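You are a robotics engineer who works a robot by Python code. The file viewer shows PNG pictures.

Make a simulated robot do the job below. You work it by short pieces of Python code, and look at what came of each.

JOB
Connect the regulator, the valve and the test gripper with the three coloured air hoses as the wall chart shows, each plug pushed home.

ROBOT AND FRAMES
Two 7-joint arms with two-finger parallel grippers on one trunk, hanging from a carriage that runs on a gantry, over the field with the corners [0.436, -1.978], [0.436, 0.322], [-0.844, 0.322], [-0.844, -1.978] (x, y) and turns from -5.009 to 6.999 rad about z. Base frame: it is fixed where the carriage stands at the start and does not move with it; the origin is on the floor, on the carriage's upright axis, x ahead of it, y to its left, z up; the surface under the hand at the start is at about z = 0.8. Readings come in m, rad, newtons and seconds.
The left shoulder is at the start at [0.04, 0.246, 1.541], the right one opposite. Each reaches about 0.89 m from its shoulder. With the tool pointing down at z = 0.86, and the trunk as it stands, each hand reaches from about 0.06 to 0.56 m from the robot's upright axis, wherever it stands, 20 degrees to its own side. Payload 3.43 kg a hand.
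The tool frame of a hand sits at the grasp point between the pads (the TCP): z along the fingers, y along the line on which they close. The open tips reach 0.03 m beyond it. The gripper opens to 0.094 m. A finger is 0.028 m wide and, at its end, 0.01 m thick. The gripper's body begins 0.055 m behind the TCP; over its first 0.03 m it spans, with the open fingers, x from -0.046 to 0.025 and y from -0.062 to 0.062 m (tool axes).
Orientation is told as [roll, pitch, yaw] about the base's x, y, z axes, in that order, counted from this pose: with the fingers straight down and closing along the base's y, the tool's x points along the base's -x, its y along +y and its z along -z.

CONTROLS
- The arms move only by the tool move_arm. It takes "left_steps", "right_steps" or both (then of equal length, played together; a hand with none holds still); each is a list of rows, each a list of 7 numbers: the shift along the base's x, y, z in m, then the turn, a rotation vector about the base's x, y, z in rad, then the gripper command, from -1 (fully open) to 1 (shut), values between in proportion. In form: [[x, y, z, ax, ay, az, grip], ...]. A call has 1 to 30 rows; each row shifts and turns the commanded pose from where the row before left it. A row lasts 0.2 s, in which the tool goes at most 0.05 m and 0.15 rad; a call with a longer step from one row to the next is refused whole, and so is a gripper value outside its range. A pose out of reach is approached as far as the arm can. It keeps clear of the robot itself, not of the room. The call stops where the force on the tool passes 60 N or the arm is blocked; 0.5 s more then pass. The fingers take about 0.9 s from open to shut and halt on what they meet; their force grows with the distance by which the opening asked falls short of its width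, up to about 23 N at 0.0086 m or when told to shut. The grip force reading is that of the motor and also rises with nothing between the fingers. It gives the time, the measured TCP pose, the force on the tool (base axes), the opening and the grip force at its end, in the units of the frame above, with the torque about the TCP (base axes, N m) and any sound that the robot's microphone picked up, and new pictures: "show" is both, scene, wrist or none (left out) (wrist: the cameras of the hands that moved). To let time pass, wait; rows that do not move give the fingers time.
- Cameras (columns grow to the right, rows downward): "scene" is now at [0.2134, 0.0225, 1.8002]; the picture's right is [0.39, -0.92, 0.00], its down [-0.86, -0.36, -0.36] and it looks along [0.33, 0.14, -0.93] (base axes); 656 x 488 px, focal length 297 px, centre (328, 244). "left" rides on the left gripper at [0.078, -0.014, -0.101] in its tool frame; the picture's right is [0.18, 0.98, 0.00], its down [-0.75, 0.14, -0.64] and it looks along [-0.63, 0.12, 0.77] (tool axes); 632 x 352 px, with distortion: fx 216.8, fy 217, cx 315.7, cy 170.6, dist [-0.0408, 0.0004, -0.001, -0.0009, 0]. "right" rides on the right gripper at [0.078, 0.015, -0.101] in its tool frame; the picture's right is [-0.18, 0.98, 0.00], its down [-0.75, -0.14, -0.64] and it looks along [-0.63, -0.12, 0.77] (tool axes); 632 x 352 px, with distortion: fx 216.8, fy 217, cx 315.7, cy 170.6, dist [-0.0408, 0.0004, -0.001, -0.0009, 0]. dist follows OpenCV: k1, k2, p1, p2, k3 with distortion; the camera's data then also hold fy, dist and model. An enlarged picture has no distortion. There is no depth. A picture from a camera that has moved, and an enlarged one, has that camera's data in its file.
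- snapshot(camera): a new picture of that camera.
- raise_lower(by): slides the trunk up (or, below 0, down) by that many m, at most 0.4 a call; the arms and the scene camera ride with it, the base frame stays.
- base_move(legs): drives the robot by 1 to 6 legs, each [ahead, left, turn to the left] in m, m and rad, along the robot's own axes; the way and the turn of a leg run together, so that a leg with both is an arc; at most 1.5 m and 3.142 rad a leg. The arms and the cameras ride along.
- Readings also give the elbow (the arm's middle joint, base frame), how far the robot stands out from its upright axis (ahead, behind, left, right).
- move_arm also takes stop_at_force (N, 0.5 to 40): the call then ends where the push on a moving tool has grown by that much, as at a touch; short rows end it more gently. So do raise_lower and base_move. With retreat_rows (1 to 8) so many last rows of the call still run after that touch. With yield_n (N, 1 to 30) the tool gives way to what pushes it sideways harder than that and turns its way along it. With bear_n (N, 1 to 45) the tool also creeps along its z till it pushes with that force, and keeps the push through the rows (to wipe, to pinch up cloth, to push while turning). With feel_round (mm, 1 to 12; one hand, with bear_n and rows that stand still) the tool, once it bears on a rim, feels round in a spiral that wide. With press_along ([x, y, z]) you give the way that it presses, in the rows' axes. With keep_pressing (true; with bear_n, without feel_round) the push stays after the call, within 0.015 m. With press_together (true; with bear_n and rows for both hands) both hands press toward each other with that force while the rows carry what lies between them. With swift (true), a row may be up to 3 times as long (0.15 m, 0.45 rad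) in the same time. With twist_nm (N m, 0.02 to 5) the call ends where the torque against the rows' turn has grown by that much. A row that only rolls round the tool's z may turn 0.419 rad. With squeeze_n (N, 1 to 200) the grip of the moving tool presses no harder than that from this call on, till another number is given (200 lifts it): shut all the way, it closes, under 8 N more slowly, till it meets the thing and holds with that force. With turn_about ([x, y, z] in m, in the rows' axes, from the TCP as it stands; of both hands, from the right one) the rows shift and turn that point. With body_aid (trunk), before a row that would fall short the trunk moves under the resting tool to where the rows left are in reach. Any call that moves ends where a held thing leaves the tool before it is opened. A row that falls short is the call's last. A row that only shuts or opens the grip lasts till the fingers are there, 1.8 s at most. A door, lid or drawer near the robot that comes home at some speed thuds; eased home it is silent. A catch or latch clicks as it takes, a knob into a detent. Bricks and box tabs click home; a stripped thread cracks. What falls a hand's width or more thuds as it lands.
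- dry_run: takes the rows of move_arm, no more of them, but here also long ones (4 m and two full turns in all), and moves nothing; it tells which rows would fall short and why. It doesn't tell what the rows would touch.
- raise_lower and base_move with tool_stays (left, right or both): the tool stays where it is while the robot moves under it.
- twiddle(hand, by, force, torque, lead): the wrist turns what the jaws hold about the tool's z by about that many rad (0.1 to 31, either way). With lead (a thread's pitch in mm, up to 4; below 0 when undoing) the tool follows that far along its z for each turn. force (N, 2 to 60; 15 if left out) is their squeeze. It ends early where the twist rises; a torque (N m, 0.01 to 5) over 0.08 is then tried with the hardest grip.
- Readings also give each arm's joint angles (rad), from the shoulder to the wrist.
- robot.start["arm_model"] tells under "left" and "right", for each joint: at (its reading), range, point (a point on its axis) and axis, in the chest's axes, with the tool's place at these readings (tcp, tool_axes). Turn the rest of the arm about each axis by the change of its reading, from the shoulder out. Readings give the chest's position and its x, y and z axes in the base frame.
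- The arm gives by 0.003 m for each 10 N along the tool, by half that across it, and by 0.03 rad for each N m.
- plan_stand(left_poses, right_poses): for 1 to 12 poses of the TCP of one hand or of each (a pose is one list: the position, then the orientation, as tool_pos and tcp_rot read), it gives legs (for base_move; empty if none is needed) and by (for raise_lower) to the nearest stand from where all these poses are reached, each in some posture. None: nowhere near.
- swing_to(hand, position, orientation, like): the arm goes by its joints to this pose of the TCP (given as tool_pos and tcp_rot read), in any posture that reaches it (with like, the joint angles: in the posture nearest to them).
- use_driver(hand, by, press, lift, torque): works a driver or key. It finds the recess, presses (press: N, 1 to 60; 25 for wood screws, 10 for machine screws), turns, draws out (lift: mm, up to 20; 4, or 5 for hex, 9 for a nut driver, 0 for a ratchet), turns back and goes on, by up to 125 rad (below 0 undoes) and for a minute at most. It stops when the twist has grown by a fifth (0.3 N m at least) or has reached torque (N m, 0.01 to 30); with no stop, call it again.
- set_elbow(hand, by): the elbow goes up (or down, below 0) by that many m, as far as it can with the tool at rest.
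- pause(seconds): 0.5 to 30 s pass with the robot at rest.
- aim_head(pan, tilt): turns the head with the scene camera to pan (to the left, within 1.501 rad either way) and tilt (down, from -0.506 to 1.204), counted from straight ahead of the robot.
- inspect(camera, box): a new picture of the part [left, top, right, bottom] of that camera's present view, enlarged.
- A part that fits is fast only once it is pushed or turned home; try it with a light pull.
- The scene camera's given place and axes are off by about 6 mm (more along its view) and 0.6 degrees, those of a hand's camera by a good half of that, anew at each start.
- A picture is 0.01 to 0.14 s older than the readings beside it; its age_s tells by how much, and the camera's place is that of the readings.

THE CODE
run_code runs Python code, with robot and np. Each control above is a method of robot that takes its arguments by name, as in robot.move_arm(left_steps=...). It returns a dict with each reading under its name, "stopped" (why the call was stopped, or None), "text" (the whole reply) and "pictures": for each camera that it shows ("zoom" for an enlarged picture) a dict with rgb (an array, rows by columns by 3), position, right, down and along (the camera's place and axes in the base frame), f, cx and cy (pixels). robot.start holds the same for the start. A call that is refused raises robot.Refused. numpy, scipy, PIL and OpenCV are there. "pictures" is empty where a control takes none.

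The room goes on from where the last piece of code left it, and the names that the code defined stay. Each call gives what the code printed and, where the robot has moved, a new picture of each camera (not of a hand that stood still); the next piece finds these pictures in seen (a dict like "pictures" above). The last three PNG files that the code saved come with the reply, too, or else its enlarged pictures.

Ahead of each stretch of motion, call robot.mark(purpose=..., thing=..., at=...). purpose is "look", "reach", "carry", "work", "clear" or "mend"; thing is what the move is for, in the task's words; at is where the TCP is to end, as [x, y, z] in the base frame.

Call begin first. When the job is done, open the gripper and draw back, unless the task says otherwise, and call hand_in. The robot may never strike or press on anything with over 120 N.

Request:
begin()

```text
The code runs in /workdir/runs/start0.
t: 0.0
left_tool_pos: [0.2749, 0.1651, 1.1252]
left_tcp_rot: [0.001, -0.001, 0.0]
left_force: [-0.1, 0.3, -0.3]
left_torque: [0.01, -0.01, 0.0]
left_width: 0.0939
left_grasp_force: 0.1
left_joint angles: [-0.37, 0.12, -0.307, 2.327, -0.005, -1.939, 0.335]
left_elbow: [-0.0542, 0.2777, 1.215]
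right_tool_pos: [0.5579, -0.1313, 1.1286]
right_tcp_rot: [0.0, 0.0, 0.0]
right_force: [-0.4, 0.1, 0.5]
right_torque: [-0.02, -0.02, -0.02]
right_width: 0.0943
right_grasp_force: 0.0
right_joint angles: [1.4, 0.323, -1.761, 1.183, -1.285, -0.058, 2.44]
right_elbow: [0.367, -0.3214, 1.4793]
trunk travel left (down, up): [-0.694, 0.087]
robot x, y, heading: [-0.0018, 0.0005, -0.001]
stands out: [0.619, 0.131, 0.343, 0.402]
chest position: [0.0008, 0.0005, 1.5408]
chest axes: [[1.0, 0.0, 0.0], [0.0, 1.0, 0.0], [0.0, 0.0, 1.0]]
head pan, tilt: [0.4, 1.201]
at 0 s; pictures: scene, right, left
```

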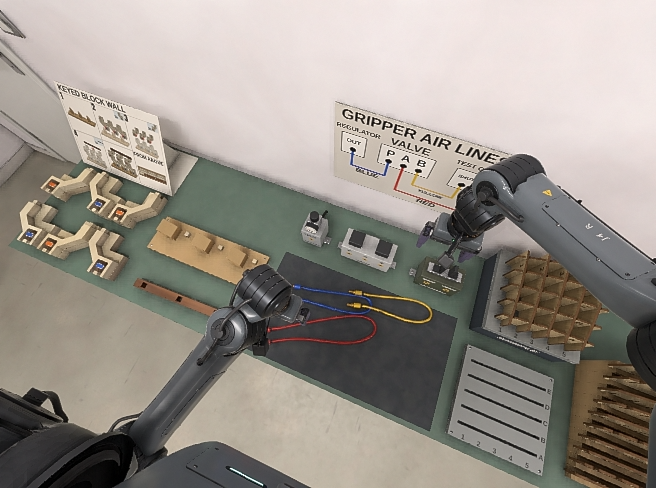

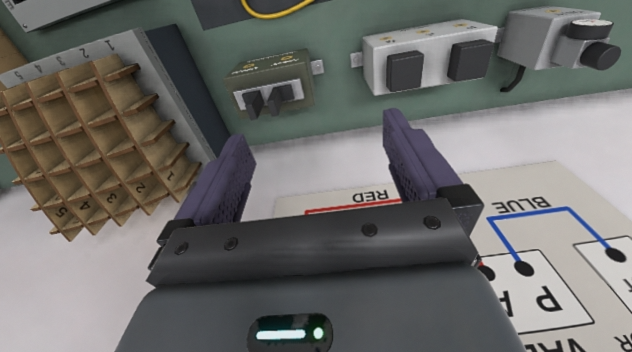

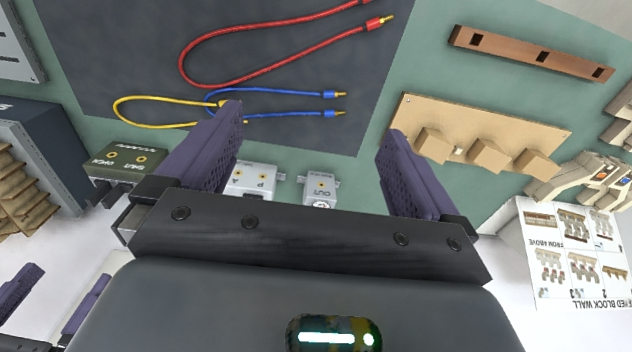

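```python
from PIL import Image
print(robot.start.keys())
for c,p in robot.start['pictures'].items():
    print(c,{k:v for k,v in p.items() if k!='rgb'})
r1=robot.inspect(camera='scene',box=[325,90,525,240])
r2=robot.inspect(camera='scene',box=[290,195,480,315])
r3=robot.inspect(camera='scene',box=[250,260,450,380])
print(r1['text'])
print({k:v for k,v in r1['pictures']['zoom'].items() if k!='rgb'}, r1['pictures']['zoom']['rgb'].shape)
```

```text
dict_keys(['stopped', 'text', 't', 'left_tool_pos', 'left_tcp_rot', 'left_force', 'left_torque', 'left_width', 'left_grasp_force', 'left_joint angles', 'left_elbow', 'right_tool_pos', 'right_tcp_rot', 'right_force', 'right_torque', 'right_width', 'right_grasp_force', 'right_joint angles', 'right_elbow', 'trunk travel left (down, up)', 'robot x, y, heading', 'stands out', 'chest position', 'chest axes', 'head pan, tilt', 'pictures', 'arm_model'])
scene {'position': array([0.2134, 0.0225, 1.8002]), 'right': array([ 0.389 , -0.9213,  0.    ]), 'down': array([-0.8586, -0.3625, -0.3624]), 'along': array([ 0.3338,  0.1409, -0.932 ]), 'f': 297.2, 'cx': 328.0, 'cy': 244.0, 'age_s': 0.037}
right {'position': array([ 0.4799, -0.1161,  1.2291]), 'right': array([0.1834, 0.983 , 0.0016]), 'down': array([ 0.7542, -0.1417,  0.6412]), 'along': array([ 0.6306, -0.1164, -0.7674]), 'f': 216.8, 'cx': 315.7, 'cy': 170.6, 'fy': 217.0, 'dist': array([-0.0408,  0.0004, -0.001 , -0.0009,  0.    ]), 'model': 'radial', 'age_s': 0.026}
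left {'position': array([0.1968, 0.151 , 1.2261]), 'right': array([-1.834e-01,  9.830e-01,  7.000e-04]), 'down': array([0.7532, 0.14  , 0.6427]), 'along': array([ 0.6318,  0.1184, -0.7661]), 'f': 216.8, 'cx': 315.7, 'cy': 170.6, 'fy': 217.0, 'dist': array([-0.0408,  0.0004, -0.001 , -0.0009,  0.    ]), 'model': 'radial', 'age_s': 0.03}
3.25 times; it has an f, cx and cy of its own
{'position': array([0.2134, 0.0225, 1.8002]), 'right': array([ 0.389 , -0.9213,  0.    ]), 'down': array([-0.8586, -0.3625, -0.3624]), 'along': array([ 0.3338,  0.1409, -0.932 ]), 'f': 967.0, 'cx': 12.4, 'cy': 501.0, 'age_s': 0.037} (488, 656, 3)
at 0 s; pictures: 002_zoom.png, 003_zoom.png, 004_zoom.png
```

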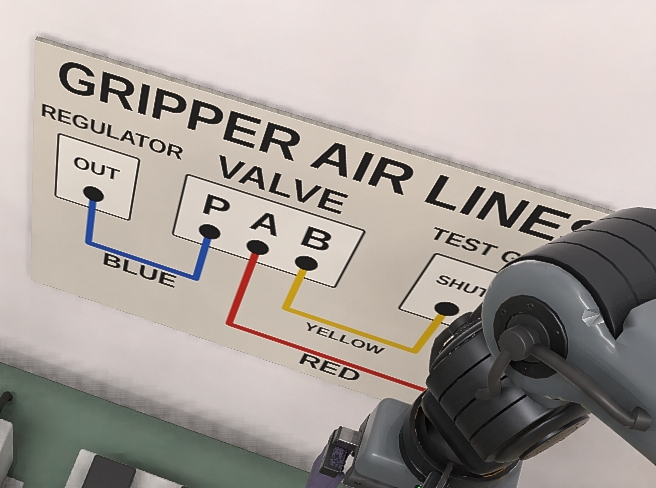

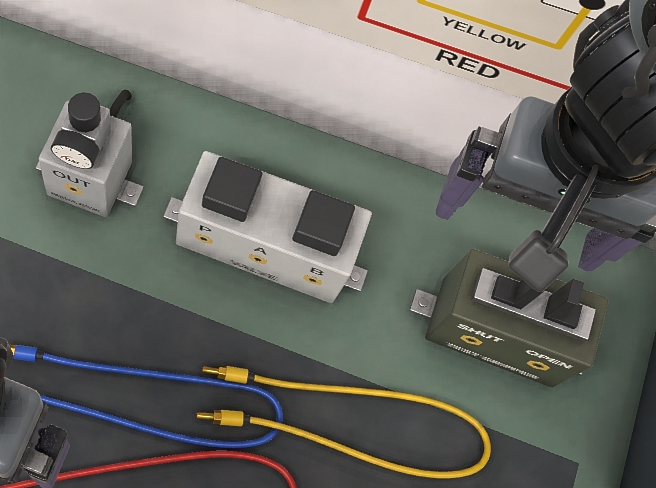

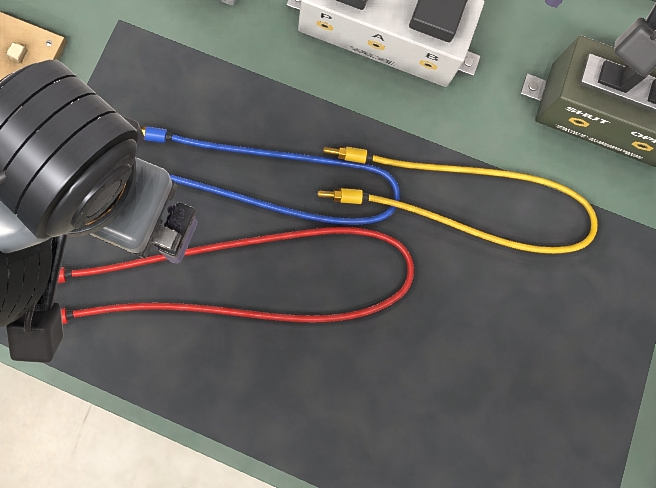

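```python
Z={}
def zoom(cam,box,name=None):
    r=robot.inspect(camera=cam,box=box); p=r['pictures']['zoom']
    if name: Z[name]=p
    return p
zoom('scene',[335,215,415,275],'s_valve')
zoom('scene',[400,240,480,300],'s_grip')
zoom('scene',[280,200,360,260],'s_reg')
```

```text
at 0 s; pictures: 005_zoom.png, 006_zoom.png, 007_zoom.png
```

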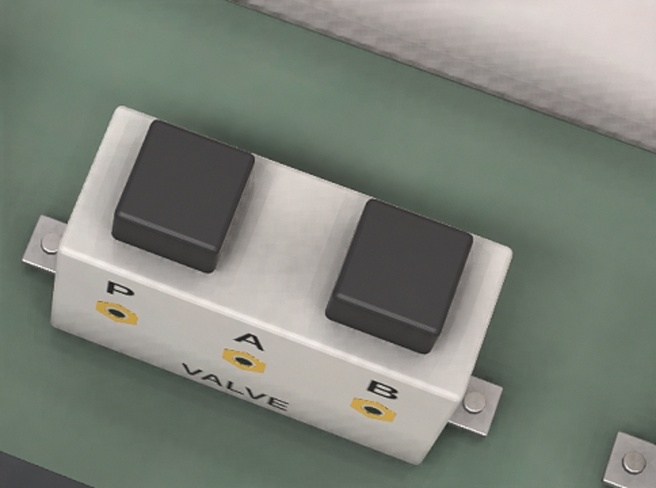

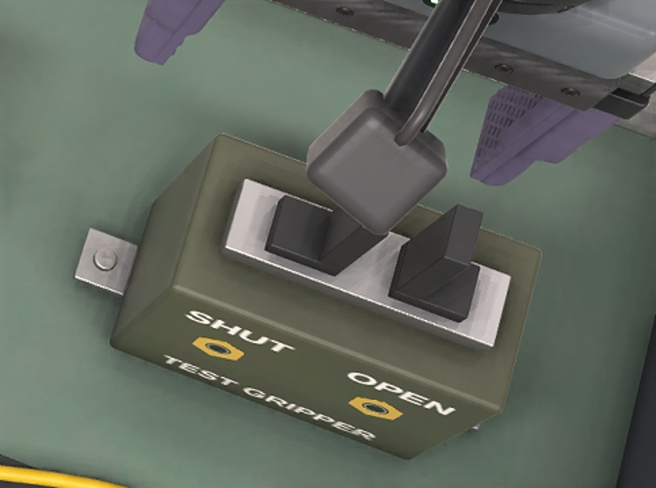

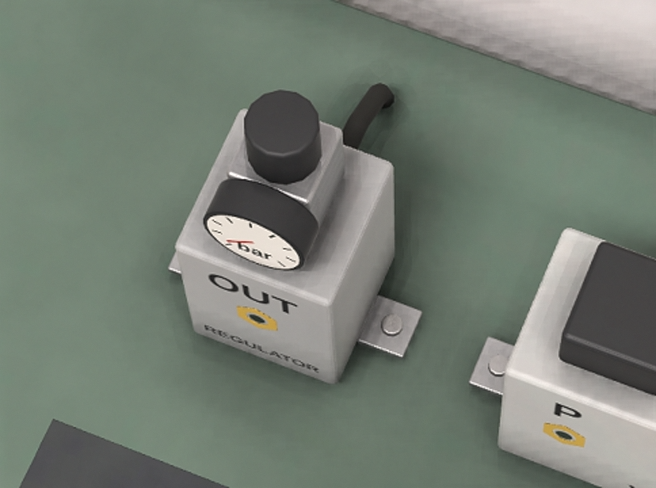

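```python
zoom('right',[340,0,520,100],'r_valve')
zoom('right',[200,35,360,125],'r_grip')
zoom('right',[480,0,632,90],'r_reg')
```

```text
at 0 s; pictures: 008_zoom.png, 009_zoom.png, 010_zoom.png
```

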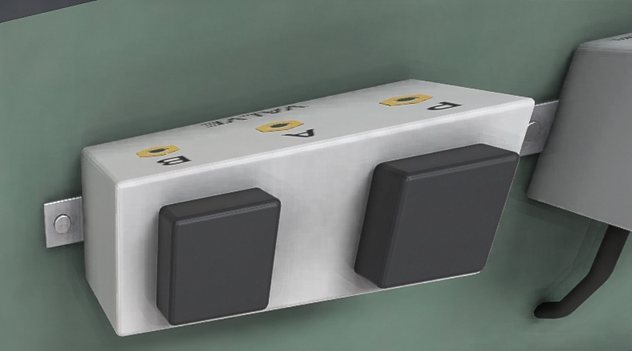

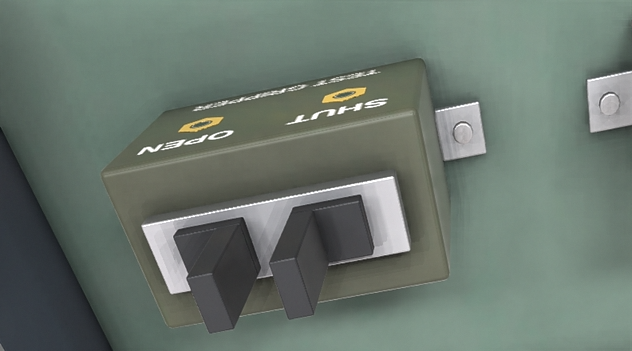

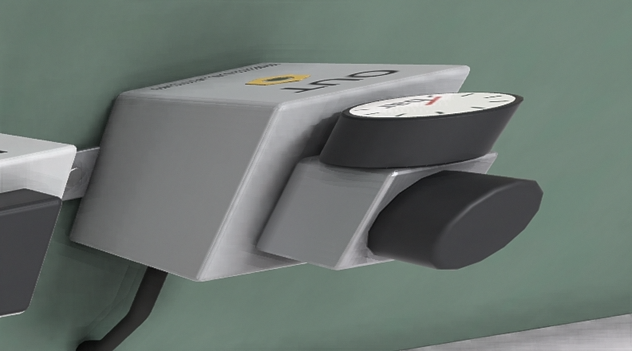

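```python
zoom('left',[210,130,360,215],'l_reg')
zoom('left',[60,120,210,205],'l_grip')
zoom('left',[180,0,420,135],'l_plugs')
```

```text
at 0 s; pictures: 011_zoom.png, 012_zoom.png, 013_zoom.png
```

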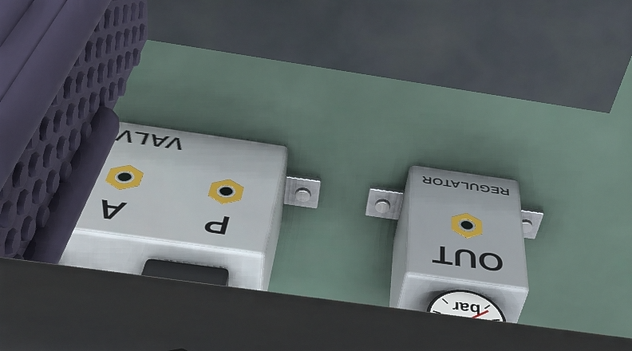

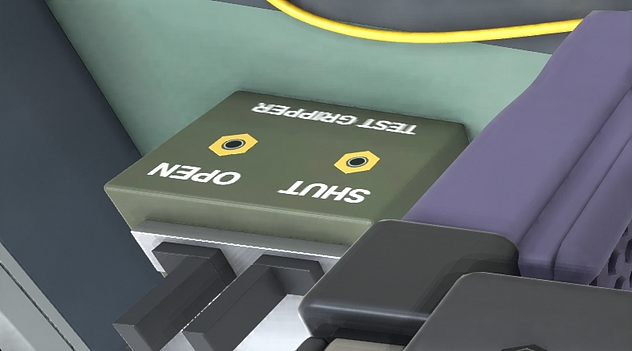

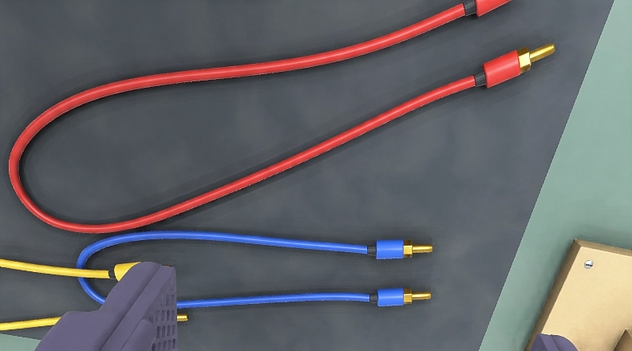

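```python
import cv2
np.set_printoptions(precision=4,suppress=True,linewidth=150)
def ray(p,u,v):
    fx=p['f']; fy=p.get('fy',fx)
    if 'dist' in p and p['dist'] is not None:
        K=np.array([[fx,0,p['cx']],[0,fy,p['cy']],[0,0,1]])
        x,y=cv2.undistortPoints(np.array([[[u,v]]],float),K,np.array(p['dist'],float))[0,0]
    else:
        x=(u-p['cx'])/fx; y=(v-p['cy'])/fy
    d=np.array(p['right'])*x+np.array(p['down'])*y+np.array(p['along'])
    return np.array(p['position'],float),d/np.linalg.norm(d)
def proj(p,P):
    P=np.array(P,float)-p['position']
    x=P@p['right']/(P@p['along']); y=P@p['down']/(P@p['along'])
    fx=p['f']; fy=p.get('fy',fx)
    if 'dist' in p and p['dist'] is not None:
        k1,k2,p1,p2,k3=p['dist']; r2=x*x+y*y; s=1+k1*r2+k2*r2*r2+k3*r2**3
        x,y=x*s+2*p1*x*y+p2*(r2+2*x*x), y*s+p1*(r2+2*y*y)+2*p2*x*y
    return np.array([fx*x+p['cx'],fy*y+p['cy']])
def onz(p,u,v,z):
    o,d=ray(p,u,v); return o+d*(z-o[2])/d[2]
def tri(obs):
    A=np.zeros((3,3)); b=np.zeros(3); rs=[]
    for p,u,v in obs:
        if isinstance(p,str): p=Z[p]
        o,d=ray(p,u,v); M=np.eye(3)-np.outer(d,d); A+=M; b+=M@o; rs.append((o,M))
    X=np.linalg.solve(A,b)
    return X,[round(float(np.linalg.norm(M@(X-o)))*1000,1) for o,M in rs]
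pts={
'OUT':[('s_reg',257,318),('r_reg',277,80),('l_reg',467,225)],
'P':[('s_valve',117,313),('r_valve',405,101),('l_reg',226,191)],
'A':[('s_valve',244,361),('r_valve',279,126),('l_reg',125,177)],
'B':[('s_valve',374,410),('r_valve',157,151)],
'SHUT':[('s_grip',218,349),('r_grip',343,95),('l_grip',357,162)],
'OPEN':[('s_grip',375,408),('r_grip',201,125),('l_grip',233,144)],
'boltVR':[('s_valve',475,401),('r_valve',62,223)],
'boltVL':[('s_valve',50,243),('l_reg',303,196)],
'boltG':[('s_grip',104,259),('r_grip',463,132)],
'boltR':[('s_reg',392,324),('l_reg',382,208)],
'VtopL':[('s_valve',62,252),('r_valve',534,100)],
'VtopR':[('s_valve',462,398),('r_valve',117,184)],
'VbotL':[('s_valve',52,324),('r_valve',414,80),('l_reg',287,146)],
'VbotR':[('s_valve',418,463),('r_valve',84,148)],
'GtopL':[('s_grip',176,287),('r_grip',414,111)],
'GtopR':[('s_grip',501,410),('r_grip',103,175),('l_grip',105,186)],
'GbotL':[('s_grip',111,345),('r_grip',423,59),('l_grip',465,124)],
'GbotR':[('s_grip',410,459),('r_grip',165,112),('l_grip',236,91)],
'RbotL':[('s_reg',193,337),('l_reg',519,180)],
'RbotR':[('s_reg',335,382),('l_reg',411,166),('r_reg',119,92)],
'RtopL':[('s_reg',177,247),('l_reg',528,288),('r_reg',470,66)],
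'RtopR':[('s_reg',329,302),('r_reg',276,106)],
}
for k,o in pts.items(): print(k,*tri(o))
```

```text
OUT [0.5507 0.2298 0.8482] [3.4, 3.2, 1.8]
P [0.5515 0.0902 0.8473] [3.1, 3.4, 1.8]
A [0.5516 0.0341 0.8472] [3.1, 3.3, 1.9]
B [ 0.5483 -0.0241  0.8633] [1.7, 1.7]
SHUT [ 0.5531 -0.1815  0.8441] [3.3, 4.0, 2.6]
OPEN [ 0.5538 -0.2468  0.8425] [3.6, 4.4, 3.4]
boltVR [ 0.5804 -0.0641  0.8278] [0.9, 0.9]
boltVL [0.5864 0.1311 0.8016] [1.5, 1.5]
boltG [ 0.5781 -0.1311  0.8354] [1.6, 1.6]
boltR [0.5853 0.1818 0.804 ] [1.9, 1.9]
VtopL [0.5501 0.1139 0.9001] [2.5, 2.5]
VtopR [ 0.5489 -0.0516  0.9101] [1.1, 1.1]
VbotL [0.5522 0.1183 0.7995] [3.5, 3.7, 2.3]
VbotR [ 0.5481 -0.0506  0.8223] [1.7, 1.7]
GtopL [ 0.5467 -0.1447  0.9195] [2.6, 2.6]
GtopR [ 0.5563 -0.2796  0.8851] [3.6, 4.6, 3.8]
GbotL [ 0.5546 -0.1488  0.7945] [4.3, 4.5, 2.4]
GbotR [ 0.555  -0.2788  0.7938] [4.8, 5.2, 3.5]
RbotL [0.5439 0.2611 0.8067] [3.0, 3.0]
RbotR [0.5514 0.1955 0.8011] [2.8, 1.7, 2.3]
RtopL [0.5515 0.2635 0.8917] [3.4, 1.9, 3.3]
RtopR [0.552  0.1933 0.8948] [1.9, 1.9]
at 0 s; pictures: none, as the robot has not moved
```

```python
zoom('scene',[335,280,385,318],'s_yel')
zoom('left',[305,75,365,130],'l_blue')
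zoom('left',[335,0,410,42],'l_red')
for k in ['s_yel','l_blue','l_red']: print(k,Z[k]['f'],Z[k]['rgb'].shape)
```

```text
s_yel 3817.3 (488, 656, 3)
l_blue 1365.4 (351, 632, 3)
l_red 1651.0 (351, 632, 3)
at 0 s; pictures: 014_zoom.png, 015_zoom.png, 016_zoom.png
```

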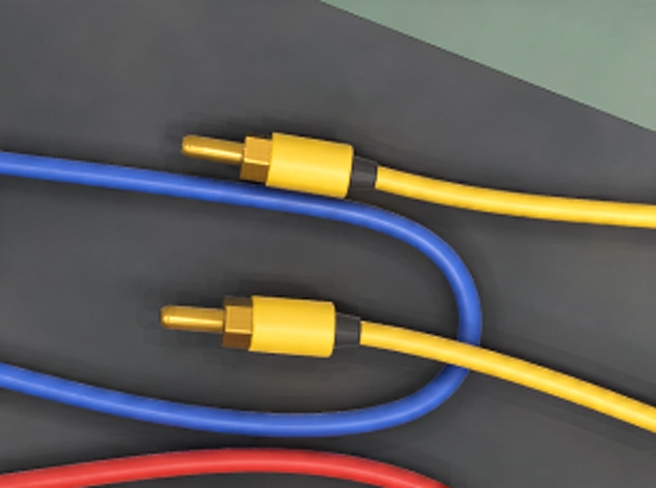

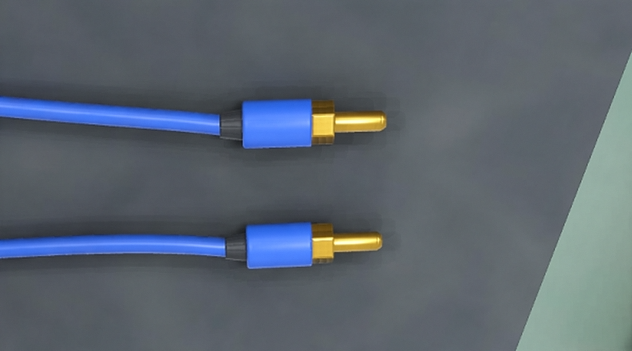

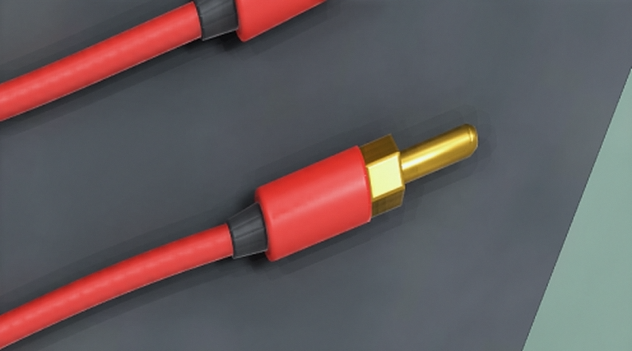

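```python
zoom('scene',[405,200,495,270],'s_rhand')
zoom('left',[0,235,140,352],'l_rhand')
zoom('right',[150,90,490,280],'r_fing')
print(robot.start['arm_model'])
```

```text
{'left': {'at': [-0.37001, 0.1213, -0.30735, 2.32722, -0.00541, -1.93871, 0.33475], 'range': [[-1.15192, 2.96706], [-0.40143, 2.56563], [-2.56563, 2.56563], [0.03491, 2.51327], [-1.46608, 1.46608], [-2.00713, 2.00713], [-3.00197, 3.00197]], 'point': [[0.04, 0.1732, 0.0], [0.04, 0.2462, 0.0], [0.0035, 0.2585, -0.094], [-0.0542, 0.2778, -0.3254], [0.2063, 0.1887, -0.2528], [0.2752, 0.1648, -0.2247], [0.2752, 0.1648, -0.2797]], 'axis': [[0.0, -1.0, 0.0], [0.9323, 0.0, -0.3616], [0.359, -0.121, 0.9255], [-0.3238, -0.9461, 0.0019], [-0.3397, 0.1181, 0.9331], [-0.3285, -0.9445, 0.0], [0.0, 0.0, 1.0]], 'slides': [False, False, False, False, False, False, False], 'tcp': [0.2752, 0.1648, -0.4147], 'tool_axes': [[-1.0, 0.0, 0.0], [0.0, 1.0, 0.0], [0.0, 0.0, -1.0]]}, 'right': {'at': [1.40045, 0.32236, -1.76121, 1.18421, -1.28439, -0.05812, 2.43962], 'range': [[-1.15192, 2.96706], [-0.40143, 2.56563], [-2.56563, 2.56563], [0.03491, 2.51327], [-1.46608, 1.46608], [-2.00713, 2.00713], [-3.00197, 3.00197]], 'point': [[0.04, -0.1732, 0.0], [0.04, -0.2462, 0.0], [0.135, -0.2784, -0.0163], [0.3653, -0.3244, -0.062], [0.5608, -0.1342, -0.1437], [0.5573, -0.1313, -0.2217], [0.5573, -0.1313, -0.2767]], 'axis': [[0.0, -1.0, 0.0], [-0.1696, 0.0, -0.9855], [0.9347, -0.3168, -0.1608], [0.2256, 0.1796, 0.9575], [0.7622, -0.6446, -0.0587], [0.6457, 0.7636, -0.0003], [-0.0007, 0.0002, -1.0]], 'slides': [False, False, False, False, False, False, False], 'tcp': [0.5572, -0.1313, -0.4117], 'tool_axes': [[-1.0, 0.0, 0.0007], [0.0, 1.0, 0.0002], [-0.0007, 0.0002, -1.0]]}}
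at 0 s; pictures: 017_zoom.png, 018_zoom.png, 019_zoom.png
```

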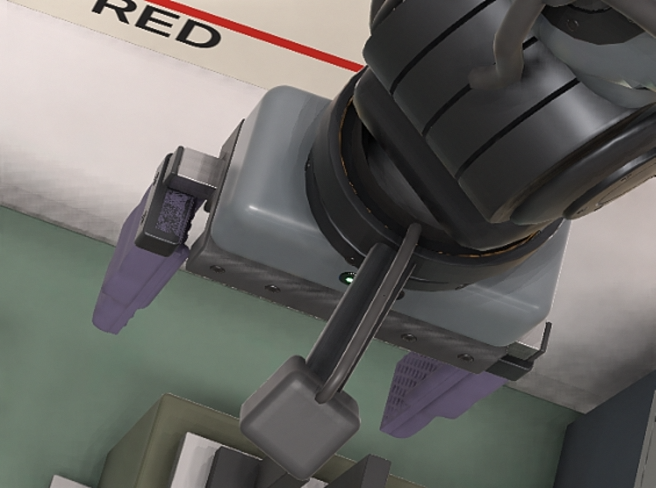

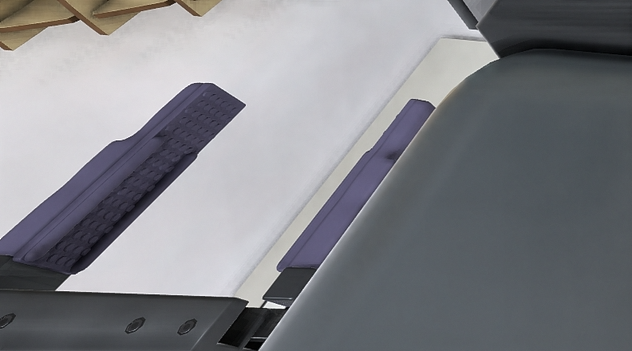

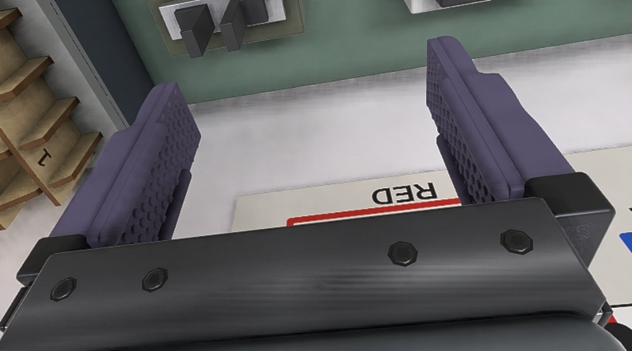

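```python
from scipy.spatial.transform import Rotation as Rot
from scipy.optimize import least_squares
R0=np.diag([-1.,1,-1])
def Rtool(rpy): return Rot.from_euler('xyz',rpy).as_matrix()@R0
def to_tool(p,pos,rpy):
    R=Rtool(rpy); q=dict(p)
    q['position']=R.T@(np.array(p['position'])-pos)
    for k in ['right','down','along']: q[k]=R.T@np.array(p[k])
    return q
S=robot.start
pt=to_tool(Z['r_fing'],np.array(S['right_tool_pos']),S['right_tcp_rot'])
print(pt['position'],pt['along'])
def ony(p,u,v,y):
    o,d=ray(p,u,v); return o+d*(y-o[1])/d[1]
for u,v,y in [(175,83,-.047),(201,137,-.047),(428,41,.047),(427,104,.047),(191,175,-.047),(437,140,.047)]:
    print(ony(pt,u,v,y))
zc=0.809
for nm,k,pp in [('Y1','s_yel',[(182,146),(243,153),(270,158),(351,171),(377,177)]),('Y2','s_yel',[(161,317),(224,321),(251,323),(334,330),(360,333)]),
  ('B1','l_blue',[(387,121),(335,122),(312,123),(243,124),(220,125)]),('B2','l_blue',[(383,241),(333,243),(312,244),(246,247),(226,247)]),
  ('R1','l_red',[(477,137),(400,168),(365,182),(262,224),(229,240)])]:
    P=np.array([onz(Z[k],u,v,zc) for u,v in pp]); d=P[0]-P[3]
    print(nm,'tip',P[0],'bodyctr',(P[2]+P[3])/2,'len',np.linalg.norm(P-P[0],axis=1),'head',np.degrees(np.arctan2(d[1],d[0])))
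print('dia',np.linalg.norm(onz(Z['s_yel'],293,298,zc)-onz(Z['s_yel'],289,355,zc)),np.linalg.norm(onz(Z['l_blue'],277,100,zc)-onz(Z['l_blue'],277,148,zc)))
print('pin dia',np.linalg.norm(onz(Z['s_yel'],195,306,zc)-onz(Z['s_yel'],194,332,zc)))
```

```text
[ 0.078   0.0152 -0.1005] [-0.6306 -0.1164  0.7674]
[ 0.0139 -0.047   0.0267]
[-0.0131 -0.047   0.0275]
[0.0125 0.047  0.0286]
[-0.0146  0.047   0.0286]
[-0.0148 -0.047   0.0062]
[-0.0203  0.047   0.0127]
Y1 tip [0.4377 0.0417 0.809 ] bodyctr [0.4462 0.0089 0.809 ] len [0.     0.0161 0.0232 0.0446 0.0515] head 104.35987936097266
Y2 tip [0.3941 0.0304 0.809 ] bodyctr [ 0.405  -0.0017  0.809 ] len [0.     0.0163 0.0232 0.0446 0.0514] head 108.61219806821258
B1 tip [0.3385 0.2384 0.809 ] bodyctr [0.3454 0.2055 0.809 ] len [0.     0.016  0.023  0.0442 0.0513] head 101.75548362582215
B2 tip [0.3767 0.2478 0.809 ] bodyctr [0.3844 0.2149 0.809 ] len [0.     0.0163 0.0231 0.0446 0.0511] head 103.23338422282342
R1 tip [0.2016 0.2788 0.809 ] bodyctr [0.2184 0.2498 0.809 ] len [0.     0.0156 0.0227 0.0443 0.0514] head 120.11408898896772
dia 0.01467986619570016 0.014877430511199158
pin dia 0.006682125691325901
at 0 s; pictures: none, as the robot has not moved
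```

```python
from scipy import ndimage as ndi
def hexc(p,u,v,rad=None,dbg=False):
    # centroid of brass hexagon near (u,v)
    im=p['rgb'].astype(float); H,W=im.shape[:2]
    s=(im[...,0]-im[...,2])
    m=(s>45)&(im[...,0]>im[...,1])&(im[...,1]>im[...,2]+15)
    m2=ndi.binary_closing(m,iterations=2); 
    lab,n=ndi.label(m2); best=None
    for i in range(1,n+1):
        ys,xs=np.nonzero(lab==i)
        if len(xs)<30: continue
        d=np.hypot(xs.mean()-u,ys.mean()-v)
        if best is None or d<best[0]: best=(d,xs,ys)
    d,xs,ys=best
    hull=cv2.convexHull(np.c_[xs,ys].astype(np.float32)); M=cv2.moments(hull)
    return M['m10']/M['m00'],M['m01']/M['m00'],M['m00'],d
OBS=[]  # (cam, pic, name, u, v, sigma_native_px)
CAMOF={'s':'scene','r':'right','l':'left'}
for k,o in pts.items():
    for pn,u,v in o:
        sg=0.4
        if k in ['OUT','P','A','B','SHUT','OPEN']:
            uu,vv,a,d=hexc(Z[pn],u,v); print(k,pn,(u,v),round(uu,1),round(vv,1),a)
            if d<3: u,v=uu,vv
            sg=0.15
        elif k.startswith('bolt'): sg=0.25
        OBS.append((CAMOF[pn[0]],Z[pn],k,u,v,sg))
CAMS=['scene','left','right']; FN={'scene':297.2,'left':216.8,'right':216.8}
CAL={c:np.zeros(6) for c in CAMS}
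def fix(cam,p,cal=None):
    x=CAL[cam] if cal is None else cal
    B=np.c_[p['right'],p['down'],p['along']]
    U,_,Vt=np.linalg.svd(B); B=U@Vt
    B2=B@Rot.from_rotvec(x[:3]).as_matrix()
    q=dict(p); q['position']=np.array(p['position'])+B@x[3:]
    q['right'],q['down'],q['along']=B2[:,0],B2[:,1],B2[:,2]
    return q
ZPRI={'VbotL':(0.8,0.002),'VbotR':(0.8,0.002),'GbotL':(0.8,0.002),'GbotR':(0.8,0.002),'RbotL':(0.8,0.002),'RbotR':(0.8,0.002)}
LM={}
def BA(extra=None,verbose=True):
    global CAL,LM
    names=sorted({o[2] for o in OBS})
    names=[n for n in names if sum(o[2]==n for o in OBS)>=2]
    obs=[o for o in OBS if o[2] in names]
    pics=[]; 
    for o in obs:
        key=(o[0],tuple(np.round(o[1]['position'],5)))
        if key not in pics: pics.append(key)
    pidx=[pics.index((o[0],tuple(np.round(o[1]['position'],5)))) for o in obs]
    X0=[LM[n] if n in LM else tri([(o[1],o[3],o[4]) for o in obs if o[2]==n])[0] for n in names]
    x0=np.r_[np.concatenate([CAL[c] for c in CAMS]),np.concatenate(X0),np.zeros(6*len(pics))]
    sig=np.r_[[.007]*3,.004,.004,.007,[.004]*3,.0022,.0022,.0035,[.004]*3,.0022,.0022,.0035]
    n0=18+3*len(names)
    def res(x,full=False):
        cal={c:x[6*i:6*i+6] for i,c in enumerate(CAMS)}
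        L={n:x[18+3*i:21+3*i] for i,n in enumerate(names)}
        r=[]
        for (c,p,n,u,v,sg),pi in zip(obs,pidx):
            q=fix(c,p,cal[c]+x[n0+6*pi:n0+6*pi+6]); r+=list((proj(q,L[n])-[u,v])*FN[c]/p['f']/sg)
        nr=len(r)
        r+=list(x[:18]/sig)
        r+=list(x[n0:]/np.tile([.0006]*3+[.0003]*3,len(pics)))
        for n,(z,s) in ZPRI.items():
            if n in L: r.append((L[n][2]-z)/s)
        if extra: r+=list(extra(L,cal))
        return (np.array(r),cal,L,nr) if full else np.array(r)
    sol=least_squares(res,x0,loss='soft_l1',f_scale=2.0,x_scale=1e-3)
    r,cal,L,nr=res(sol.x,True); CAL={c:v.copy() for c,v in cal.items()}; LM.update({n:v.copy() for n,v in L.items()})
    C=np.linalg.inv(sol.jac.T@sol.jac); sd=np.sqrt(np.diag(C))
    if verbose:
        print('rms',np.sqrt(np.mean(r[:nr]**2)))
        for c in CAMS: print(c,np.degrees(CAL[c][:3]).round(2),(CAL[c][3:]*1e3).round(1))
        for i,n in enumerate(names):
            rr=[round(float(np.hypot(r[2*j],r[2*j+1])),1) for j,o in enumerate(obs) if o[2]==n]
            if verbose==True or n in ['OUT','P','A','B','SHUT','OPEN'] or max(rr)>3: print(n,L[n],(sd[18+3*i:21+3*i]*1e3).round(1),rr)
OBS+= [('scene',Z['s_reg'],'gauge',255,241,0.4),('right',Z['r_reg'],'gauge',433,105,0.5)]
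BA()
```

```text
OUT s_reg (257, 318) 256.8 317.9 562.0
OUT r_reg (277, 80) 278.3 79.2 349.5
OUT l_reg (467, 225) 466.2 225.1 549.5
P s_valve (117, 313) 116.6 312.4 598.0
P r_valve (405, 101) 406.0 99.4 329.0
P l_reg (226, 191) 225.5 191.3 611.5
A s_valve (244, 361) 243.5 360.6 613.5
A r_valve (279, 126) 279.0 125.6 308.5
A l_reg (125, 177) 124.0 176.8 640.0
B s_valve (374, 410) 372.6 409.6 636.0
B r_valve (157, 151) 157.7 150.7 291.0
SHUT s_grip (218, 349) 217.8 348.1 735.0
SHUT r_grip (343, 95) 343.5 94.8 426.5
SHUT l_grip (357, 162) 356.7 161.5 728.0
OPEN s_grip (375, 408) 375.1 407.7 736.0
OPEN r_grip (201, 125) 200.2 124.3 379.0
OPEN l_grip (233, 144) 233.0 144.2 760.5
rms 0.31529940440087073
scene [ 0.08 -0.22  0.81] [-0.3 -1.5 -0.5]
left [-0.02  0.07 -0.25] [0.3 1.  1.9]
right [-0.06 -0.05 -0.09] [-1.  -1.  -2.2]
A [0.5508 0.0361 0.8479] [2.3 1.9 1.2] [0.1, 0.1, 0.1]
B [ 0.5507 -0.0201  0.848 ] [2.4 2.  2.1] [0.1, 0.1]
GbotL [ 0.5521 -0.1453  0.7987] [2.5 2.2 1.6] [0.7, 0.1, 0.6]
GbotR [ 0.5512 -0.2733  0.8001] [2.6 2.6 1.6] [0.7, 0.6, 0.2]
GtopL [ 0.5517 -0.1461  0.8949] [3.1 2.3 8.6] [0.7, 0.3]
GtopR [ 0.5528 -0.2743  0.8905] [2.5 2.6 2. ] [0.5, 0.8, 0.6]
OPEN [ 0.5505 -0.2425  0.8476] [2.4 2.3 1.6] [0.3, 0.3, 0.1]
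OUT [0.5511 0.2323 0.848 ] [2.5 2.2 1.4] [0.4, 0.1, 0.2]
P [0.5509 0.0924 0.848 ] [2.4 2.  1.2] [0.2, 0.1, 0.1]
RbotL [0.5495 0.2665 0.8008] [3.  2.5 1.9] [0.9, 0.7]
RbotR [0.5514 0.1978 0.8002] [2.6 2.3 1.5] [1.0, 0.7, 0.8]
RtopL [0.5523 0.2666 0.8908] [2.5 2.4 1.6] [0.4, 0.3, 0.1]
RtopR [0.5528 0.1985 0.8896] [2.5 2.7 2.3] [0.7, 0.2]
SHUT [ 0.5506 -0.1782  0.8475] [2.4 2.2 1.5] [0.3, 0.2, 0.1]
VbotL [0.552  0.1207 0.7996] [2.5 2.2 1.4] [0.4, 0.3, 0.5]
VbotR [ 0.5513 -0.0473  0.8004] [2.5 2.1 1.9] [0.6, 0.2]
VtopL [0.5518 0.1189 0.8934] [2.4 2.5 2.6] [0.9, 0.3]
VtopR [ 0.5512 -0.049   0.8951] [2.5 2.1 4.6] [0.4, 0.1]
boltG [ 0.5859 -0.1324  0.8023] [3.  2.2 6.4] [0.2, 0.1]
boltR [0.5857 0.1849 0.8059] [3.1 2.3 2.8] [0.2, 0.1]
boltVL [0.5851 0.1342 0.8058] [3.  2.2 2.7] [0.0, 0.0]
boltVR [ 0.5852 -0.0618  0.8054] [2.7 2.1 4.3] [0.8, 0.4]
gauge [0.5571 0.2311 0.9177] [2.5 2.7 2.1] [0.3, 0.1]
at 0 s; pictures: none, as the robot has not moved
```

```python
zc=0.809
PL={}
for nm,k,pp in [('Y1','s_yel',[(182,146),(243,153),(270,158),(351,171),(377,177)]),('Y2','s_yel',[(161,317),(224,321),(251,323),(334,330),(360,333)]),
  ('B1','l_blue',[(387,121),(335,122),(312,123),(243,124),(220,125)]),('B2','l_blue',[(383,241),(333,243),(312,244),(246,247),(226,247)]),
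  ('R1','l_red',[(477,137),(400,168),(365,182),(262,224),(229,240)])]:
    P=np.array([onz(fix(CAMOF[k[0]],Z[k]),u,v,zc) for u,v in pp]); d=P[0]-P[3]
    PL[nm]=((P[2]+P[3])/2,np.arctan2(d[1],d[0]))
    print(nm,PL[nm][0],np.degrees(PL[nm][1]))
TH=np.radians(20)
def hv(psi): return np.array([np.cos(psi),np.sin(psi),0.])
def grasp_pose(C,psi,th=TH):
    return np.array(C)-0.0086*hv(psi)+[0,0,0.0255], np.array([0,-th,psi])
ST={}
def upd(r):
    for k,v in r.items():
        if k not in('pictures','text'): ST[k]=v
    return r
upd(robot.start)
def cur(h): return np.array(ST[h+'_tool_pos'],float),np.array(ST[h+'_tcp_rot'],float)
def gcmd(w): return float(np.clip(1-2*w/0.094,-1,1))
def path(p0,r0,wps,g0,vmax=0.04,wmax=0.13):
    # wps: list of (pos,rpy,grip); straight pieces
    rows=[]; p=np.array(p0); R=Rot.from_euler('xyz',r0); g=g0
    for w in wps:
        q,rp,gg=w[:3]; vm=w[3] if len(w)>3 else vmax
        R1=Rot.from_euler('xyz',rp); rv=(R1*R.inv()).as_rotvec(); d=np.array(q)-p
        n=max(1,int(np.ceil(max(np.linalg.norm(d)/vm,np.linalg.norm(rv)/wmax))))
        for i in range(n): rows.append([*(d/n),*(rv/n),g+(gg-g)*(i+1)/n])
        p=np.array(q);R=R1;g=gg
    return [[float(x) for x in r] for r in rows]
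gp,gr=grasp_pose(*PL['Y2'])
p0,r0=cur('right')
rows=path(p0,r0,[(gp+[0,-0.02,0.22],gr,-0.1),(gp+[0,0,0.15],gr,-0.1)],-1)
print(len(rows)); print(robot.dry_run(right_steps=rows)['text'])
ins=lambda n:[*(LM[n]+[-0.018-0.0086,0,0.0255]),0,-TH,0]
print(robot.plan_stand(right_poses=[[*gp,*gr],ins('B'),ins('SHUT'),ins('OPEN'),ins('A')],left_poses=[ins('P'),ins('OUT'),[*grasp_pose(*PL['B1'])[0],*grasp_pose(*PL['B1'])[1]]])['text'])
```

```text
Y1 [0.4452 0.0154 0.809 ] 103.57240908030747
Y2 [0.4038 0.0053 0.809 ] 107.84966865132591
B1 [0.3471 0.2059 0.809 ] 102.03359425237394
B2 [0.386  0.2154 0.809 ] 103.52201837781058
R1 [0.2201 0.2496 0.809 ] 120.36885842799305
17
every row is in reach
legs: [[0.0, 0.075, 0.0]]
by: -0.2
at 0 s; pictures: scene
```

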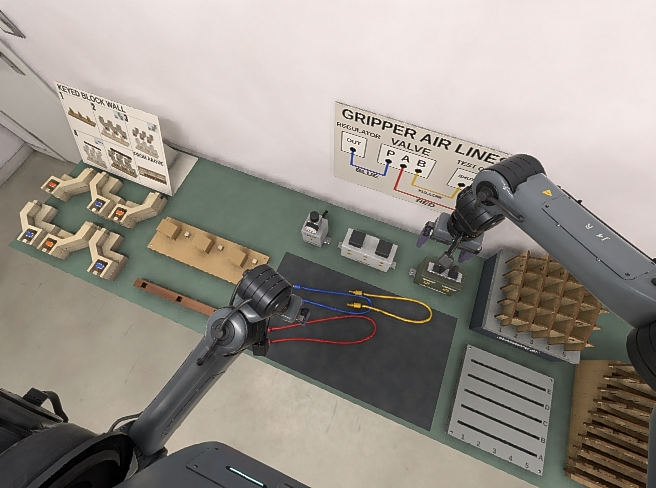

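```python
AM=robot.start['arm_model']
def fk(h,q):
    m=AM[h]; R=np.eye(3); t=np.zeros(3); js=[]
    for i in range(7):
        a=np.array(m['axis'][i]); pt=np.array(m['point'][i]); js.append(R@pt+t)
        Ri=Rot.from_rotvec(a/np.linalg.norm(a)*(q[i]-m['at'][i])).as_matrix()
        t=R@(pt-Ri@pt)+t; R=R@Ri
    return R@np.array(m['tcp'])+t, R@np.array(m['tool_axes']).T, js
def ik(h,pos,rpy,chest,q0,w=0.02):
    rg=np.array(AM[h]['range']); Rt=Rtool(rpy); mid=rg.mean(1); half=(rg[:,1]-rg[:,0])/2
    def f(q):
        p,R,_=fk(h,q); return np.r_[(p+chest-pos)*100,Rot.from_matrix(R@Rt.T).as_rotvec()*30,w*((q-mid)/half)**3*5]
    s=least_squares(f,np.clip(q0,rg[:,0]+.01,rg[:,1]-.01),bounds=(rg[:,0],rg[:,1]))
    return s.x,np.linalg.norm(s.fun[:6]),np.min(np.minimum(s.x-rg[:,0],rg[:,1]-s.x))
poses={'right':{'Y2':grasp_pose(*PL['Y2']),'Y1':grasp_pose(*PL['Y1']),**{n:(np.array(ins(n)[:3]),ins(n)[3:]) for n in['B','SHUT','OPEN','A','P']},'R1':grasp_pose(*PL['R1']),'B2':grasp_pose(*PL['B2'])},
 'left':{'B1':grasp_pose(*PL['B1']),'B2':grasp_pose(*PL['B2']),'R1':grasp_pose(*PL['R1']),**{n:(np.array(ins(n)[:3]),ins(n)[3:]) for n in['P','OUT','A']}}}
for dz in [-0.15,-0.22]:
  for h in poses:
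    for n,(p,r) in poses[h].items():
        q0=np.array([0.5,0.3,-0.3,1.5,0,-0.5,0.])
        q,e,mg=ik(h,p,r,np.array([0,0,1.541+dz]),q0)
        print(dz,h,n,q.round(2),round(e,3),round(mg,2),(fk(h,q)[2][3]+[0,0,1.541+dz]).round(2))
```

```text
-0.15 right Y2 [ 0.95  0.31 -1.63  1.31 -0.95 -0.2   0.53] 0.0 0.52 [ 0.31 -0.32  1.2 ]
-0.15 right Y1 [ 0.98  0.23 -1.61  1.15 -0.95 -0.15  0.53] 0.0 0.52 [ 0.32 -0.29  1.2 ]
-0.15 right B [ 0.51  0.14 -0.83  1.29 -0.67 -1.23  1.47] 0.0 0.54 [ 0.22 -0.27  1.11]
-0.15 right SHUT [ 0.28  0.33 -0.45  1.49 -0.76 -1.18  1.21] 0.0 0.7 [ 0.16 -0.34  1.09]
-0.15 right OPEN [ 0.21  0.36 -0.27  1.5  -0.81 -1.15  1.09] 0.0 0.65 [ 0.14 -0.36  1.08]
-0.15 right A [ 0.59  0.03 -0.94  1.16 -0.64 -1.21  1.53] 0.0 0.43 [ 0.24 -0.23  1.12]
-0.15 right P [ 0.65 -0.11 -1.01  0.99 -0.57 -1.18  1.53] 0.0 0.3 [ 0.26 -0.18  1.14]
-0.15 right R1 [ 0.36 -0.29 -1.12  1.02 -0.99 -0.98  0.  ] 0.001 0.11 [ 0.17 -0.12  1.1 ]
-0.15 right B2 [ 0.65 -0.3  -1.01  0.69 -0.93 -0.74  0.07] 0.001 0.1 [ 0.24 -0.12  1.15]
-0.15 left B1 [ 0.08  0.37 -0.82  1.67  0.6  -1.79  1.97] 0.0 0.22 [0.09 0.35 1.07]
-0.15 left B2 [ 0.14  0.31 -0.75  1.56  0.6  -1.78  1.9 ] 0.0 0.23 [0.11 0.33 1.07]
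-0.15 left R1 [-0.37 -0.4  -0.03  1.81  1.47 -0.87  0.56] 3.719 0.0 [-0.04  0.11  1.09]
-0.15 left P [ 0.4   0.25 -0.67  1.41 -0.71 -1.22  1.36] 0.0 0.65 [0.19 0.31 1.09]
-0.15 left OUT [ 0.22  0.35 -0.29  1.5  -0.81 -1.15  1.11] 0.0 0.66 [0.14 0.35 1.08]
-0.15 left A [ 0.48  0.17 -0.8   1.33 -0.68 -1.23  1.44] 0.0 0.57 [0.22 0.28 1.1 ]
-0.22 right Y2 [ 1.15  0.37 -1.74  1.54 -0.97 -0.13  0.76] 0.0 0.5 [ 0.34 -0.34  1.18]
-0.22 right Y1 [ 0.32 -0.4   0.23  1.22 -1.47 -1.69 -0.42] 0.266 0.0 [ 0.17 -0.12  1.03]
-0.22 right B [ 0.37  0.04 -0.58  1.5  -0.58 -1.49  1.15] 0.0 0.44 [ 0.19 -0.24  1.01]
-0.22 right SHUT [ 0.16  0.08 -0.13  1.69 -0.64 -1.48  0.78] 0.0 0.48 [ 0.13 -0.27  0.99]
-0.22 right OPEN [ 0.14  0.04  0.09  1.71 -0.7  -1.48  0.63] 0.0 0.45 [ 0.12 -0.26  0.99]
-0.22 right A [ 0.48 -0.03 -0.7   1.37 -0.61 -1.47  1.31] 0.0 0.37 [ 0.22 -0.22  1.03]
-0.22 right P [ 0.58 -0.12 -0.81  1.2  -0.63 -1.42  1.45] 0.0 0.28 [ 0.24 -0.18  1.05]
-0.22 right R1 [-0.07 -0.38 -0.8   1.39 -0.41 -1.52 -0.88] 0.001 0.02 [ 0.04 -0.1   1.01]
-0.22 right B2 [ 1.04 -0.22 -1.62  0.99 -1.04 -0.24  0.82] 0.001 0.18 [ 0.32 -0.14  1.16]
-0.22 left B1 [ 0.08  0.42 -0.75  1.88  0.4  -1.97  2.12] 0.001 0.04 [0.09 0.36 1.01]
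-0.22 left B2 [ 0.14  0.36 -0.69  1.78  0.39 -1.96  2.06] 0.001 0.05 [0.11 0.35 1.  ]
-0.22 left R1 [-0.51 -0.4  -0.11  2.06  1.47 -0.86  0.5 ] 7.82 0.0 [-0.08  0.11  1.03]
-0.22 left P [ 0.26  0.08 -0.39  1.62 -0.58 -1.49  0.97] 0.0 0.49 [0.16 0.26 1.  ]
-0.22 left OUT [ 0.14  0.05  0.05  1.7  -0.69 -1.48  0.65] 0.0 0.45 [0.12 0.26 0.99]
-0.22 left A [ 0.35  0.05 -0.54  1.53 -0.58 -1.49  1.11] 0.0 0.45 [0.18 0.25 1.01]
at 0 s; pictures: none, as the robot has not moved
```

```python
def mv(h,wps,g0,**kw):
    p0,r0=cur(h); rows=path(p0,r0,wps,g0,**{k:kw.pop(k) for k in ['vmax','wmax'] if k in kw})
    r=upd(robot.move_arm(**{h+'_steps':rows},**kw)); rep(h,r); return r
def rep(h,r):
    print('t',r['t'],'stop',r['stopped'],'pos',r[h+'_tool_pos'],'rot',r[h+'_tcp_rot'],'F',r[h+'_force'],'T',r[h+'_torque'],'w',r[h+'_width'],'gf',r[h+'_grasp_force'],'q',r[h+'_joint angles'])
    for l in r['text'].split('\n'):
        if not l.startswith(('left_','right_','t:','trunk','robot x','stands','chest','head')): print('  |',l)
gp,gr=grasp_pose(*PL['Y2'])
pre=gp+[0,0,0.06]
robot.mark(purpose='reach',thing='yellow hose plug',at=[float(x) for x in pre])
r=mv('right',[(pre+[0,0,0.13],gr,gcmd(0.026))],-1,wmax=0.14)
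zoom('scene',[325,90,585,260],'s_chart')
zoom('right',[330,20,632,190],'r2_dev')
r=upd(robot.raise_lower(by=-0.13)); rep('right',r); print(r['text'])
```

```text
t 3.3 stop None pos [0.4067, -0.0024, 1.0241] rot [-0.004, -0.352, 1.883] F [-0.3, 0.1, -0.9] T [0.01, 0.0, 0.03] w 0.0262 gf 0.2 q [1.311, 0.272, -2.087, 1.504, -0.689, 0.002, 0.892]
  | right joints allow a turn about the tool's z of: [2.793, -4.189]
t 5.5 stop None pos [0.406, -0.0022, 0.895] rot [-0.002, -0.353, 1.879] F [0.3, 0.7, -0.5] T [0.02, -0.02, -0.01] w 0.0262 gf 0.1 q [1.316, 0.271, -2.096, 1.506, -0.682, 0.005, 0.899]
t: 5.5
left_tool_pos: [0.2746, 0.1652, 0.9959]
left_tcp_rot: [0.001, -0.001, 0.0]
left_force: [-0.7, -0.6, -0.6]
left_torque: [0.02, -0.04, 0.0]
left_width: 0.0939
left_grasp_force: 0.1
left_joint angles: [-0.372, 0.12, -0.305, 2.328, -0.007, -1.939, 0.335]
left_elbow: [-0.054, 0.274, 1.0866]
right_tool_pos: [0.406, -0.0022, 0.895]
right_tcp_rot: [-0.002, -0.353, 1.879]
right_force: [0.3, 0.7, -0.5]
right_torque: [0.02, -0.02, -0.01]
right_width: 0.0262
right_grasp_force: 0.1
right_joint angles: [1.316, 0.271, -2.096, 1.506, -0.682, 0.005, 0.899]
right_elbow: [0.3588, -0.3114, 1.3122]
trunk travel left (down, up): [-0.564, 0.217]
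robot x, y, heading: [-0.0018, 0.0005, -0.001]
stands out: [0.49, 0.131, 0.343, 0.39]
chest position: [-0.0006, 0.0009, 1.4116]
chest axes: [[1.0, 0.0, 0.0], [0.0, 1.0, 0.0001], [0.0, -0.0001, 1.0]]
head pan, tilt: [0.4, 1.201]
at 5 s; pictures: scene, right, left, 024_zoom.png, 025_zoom.png
```

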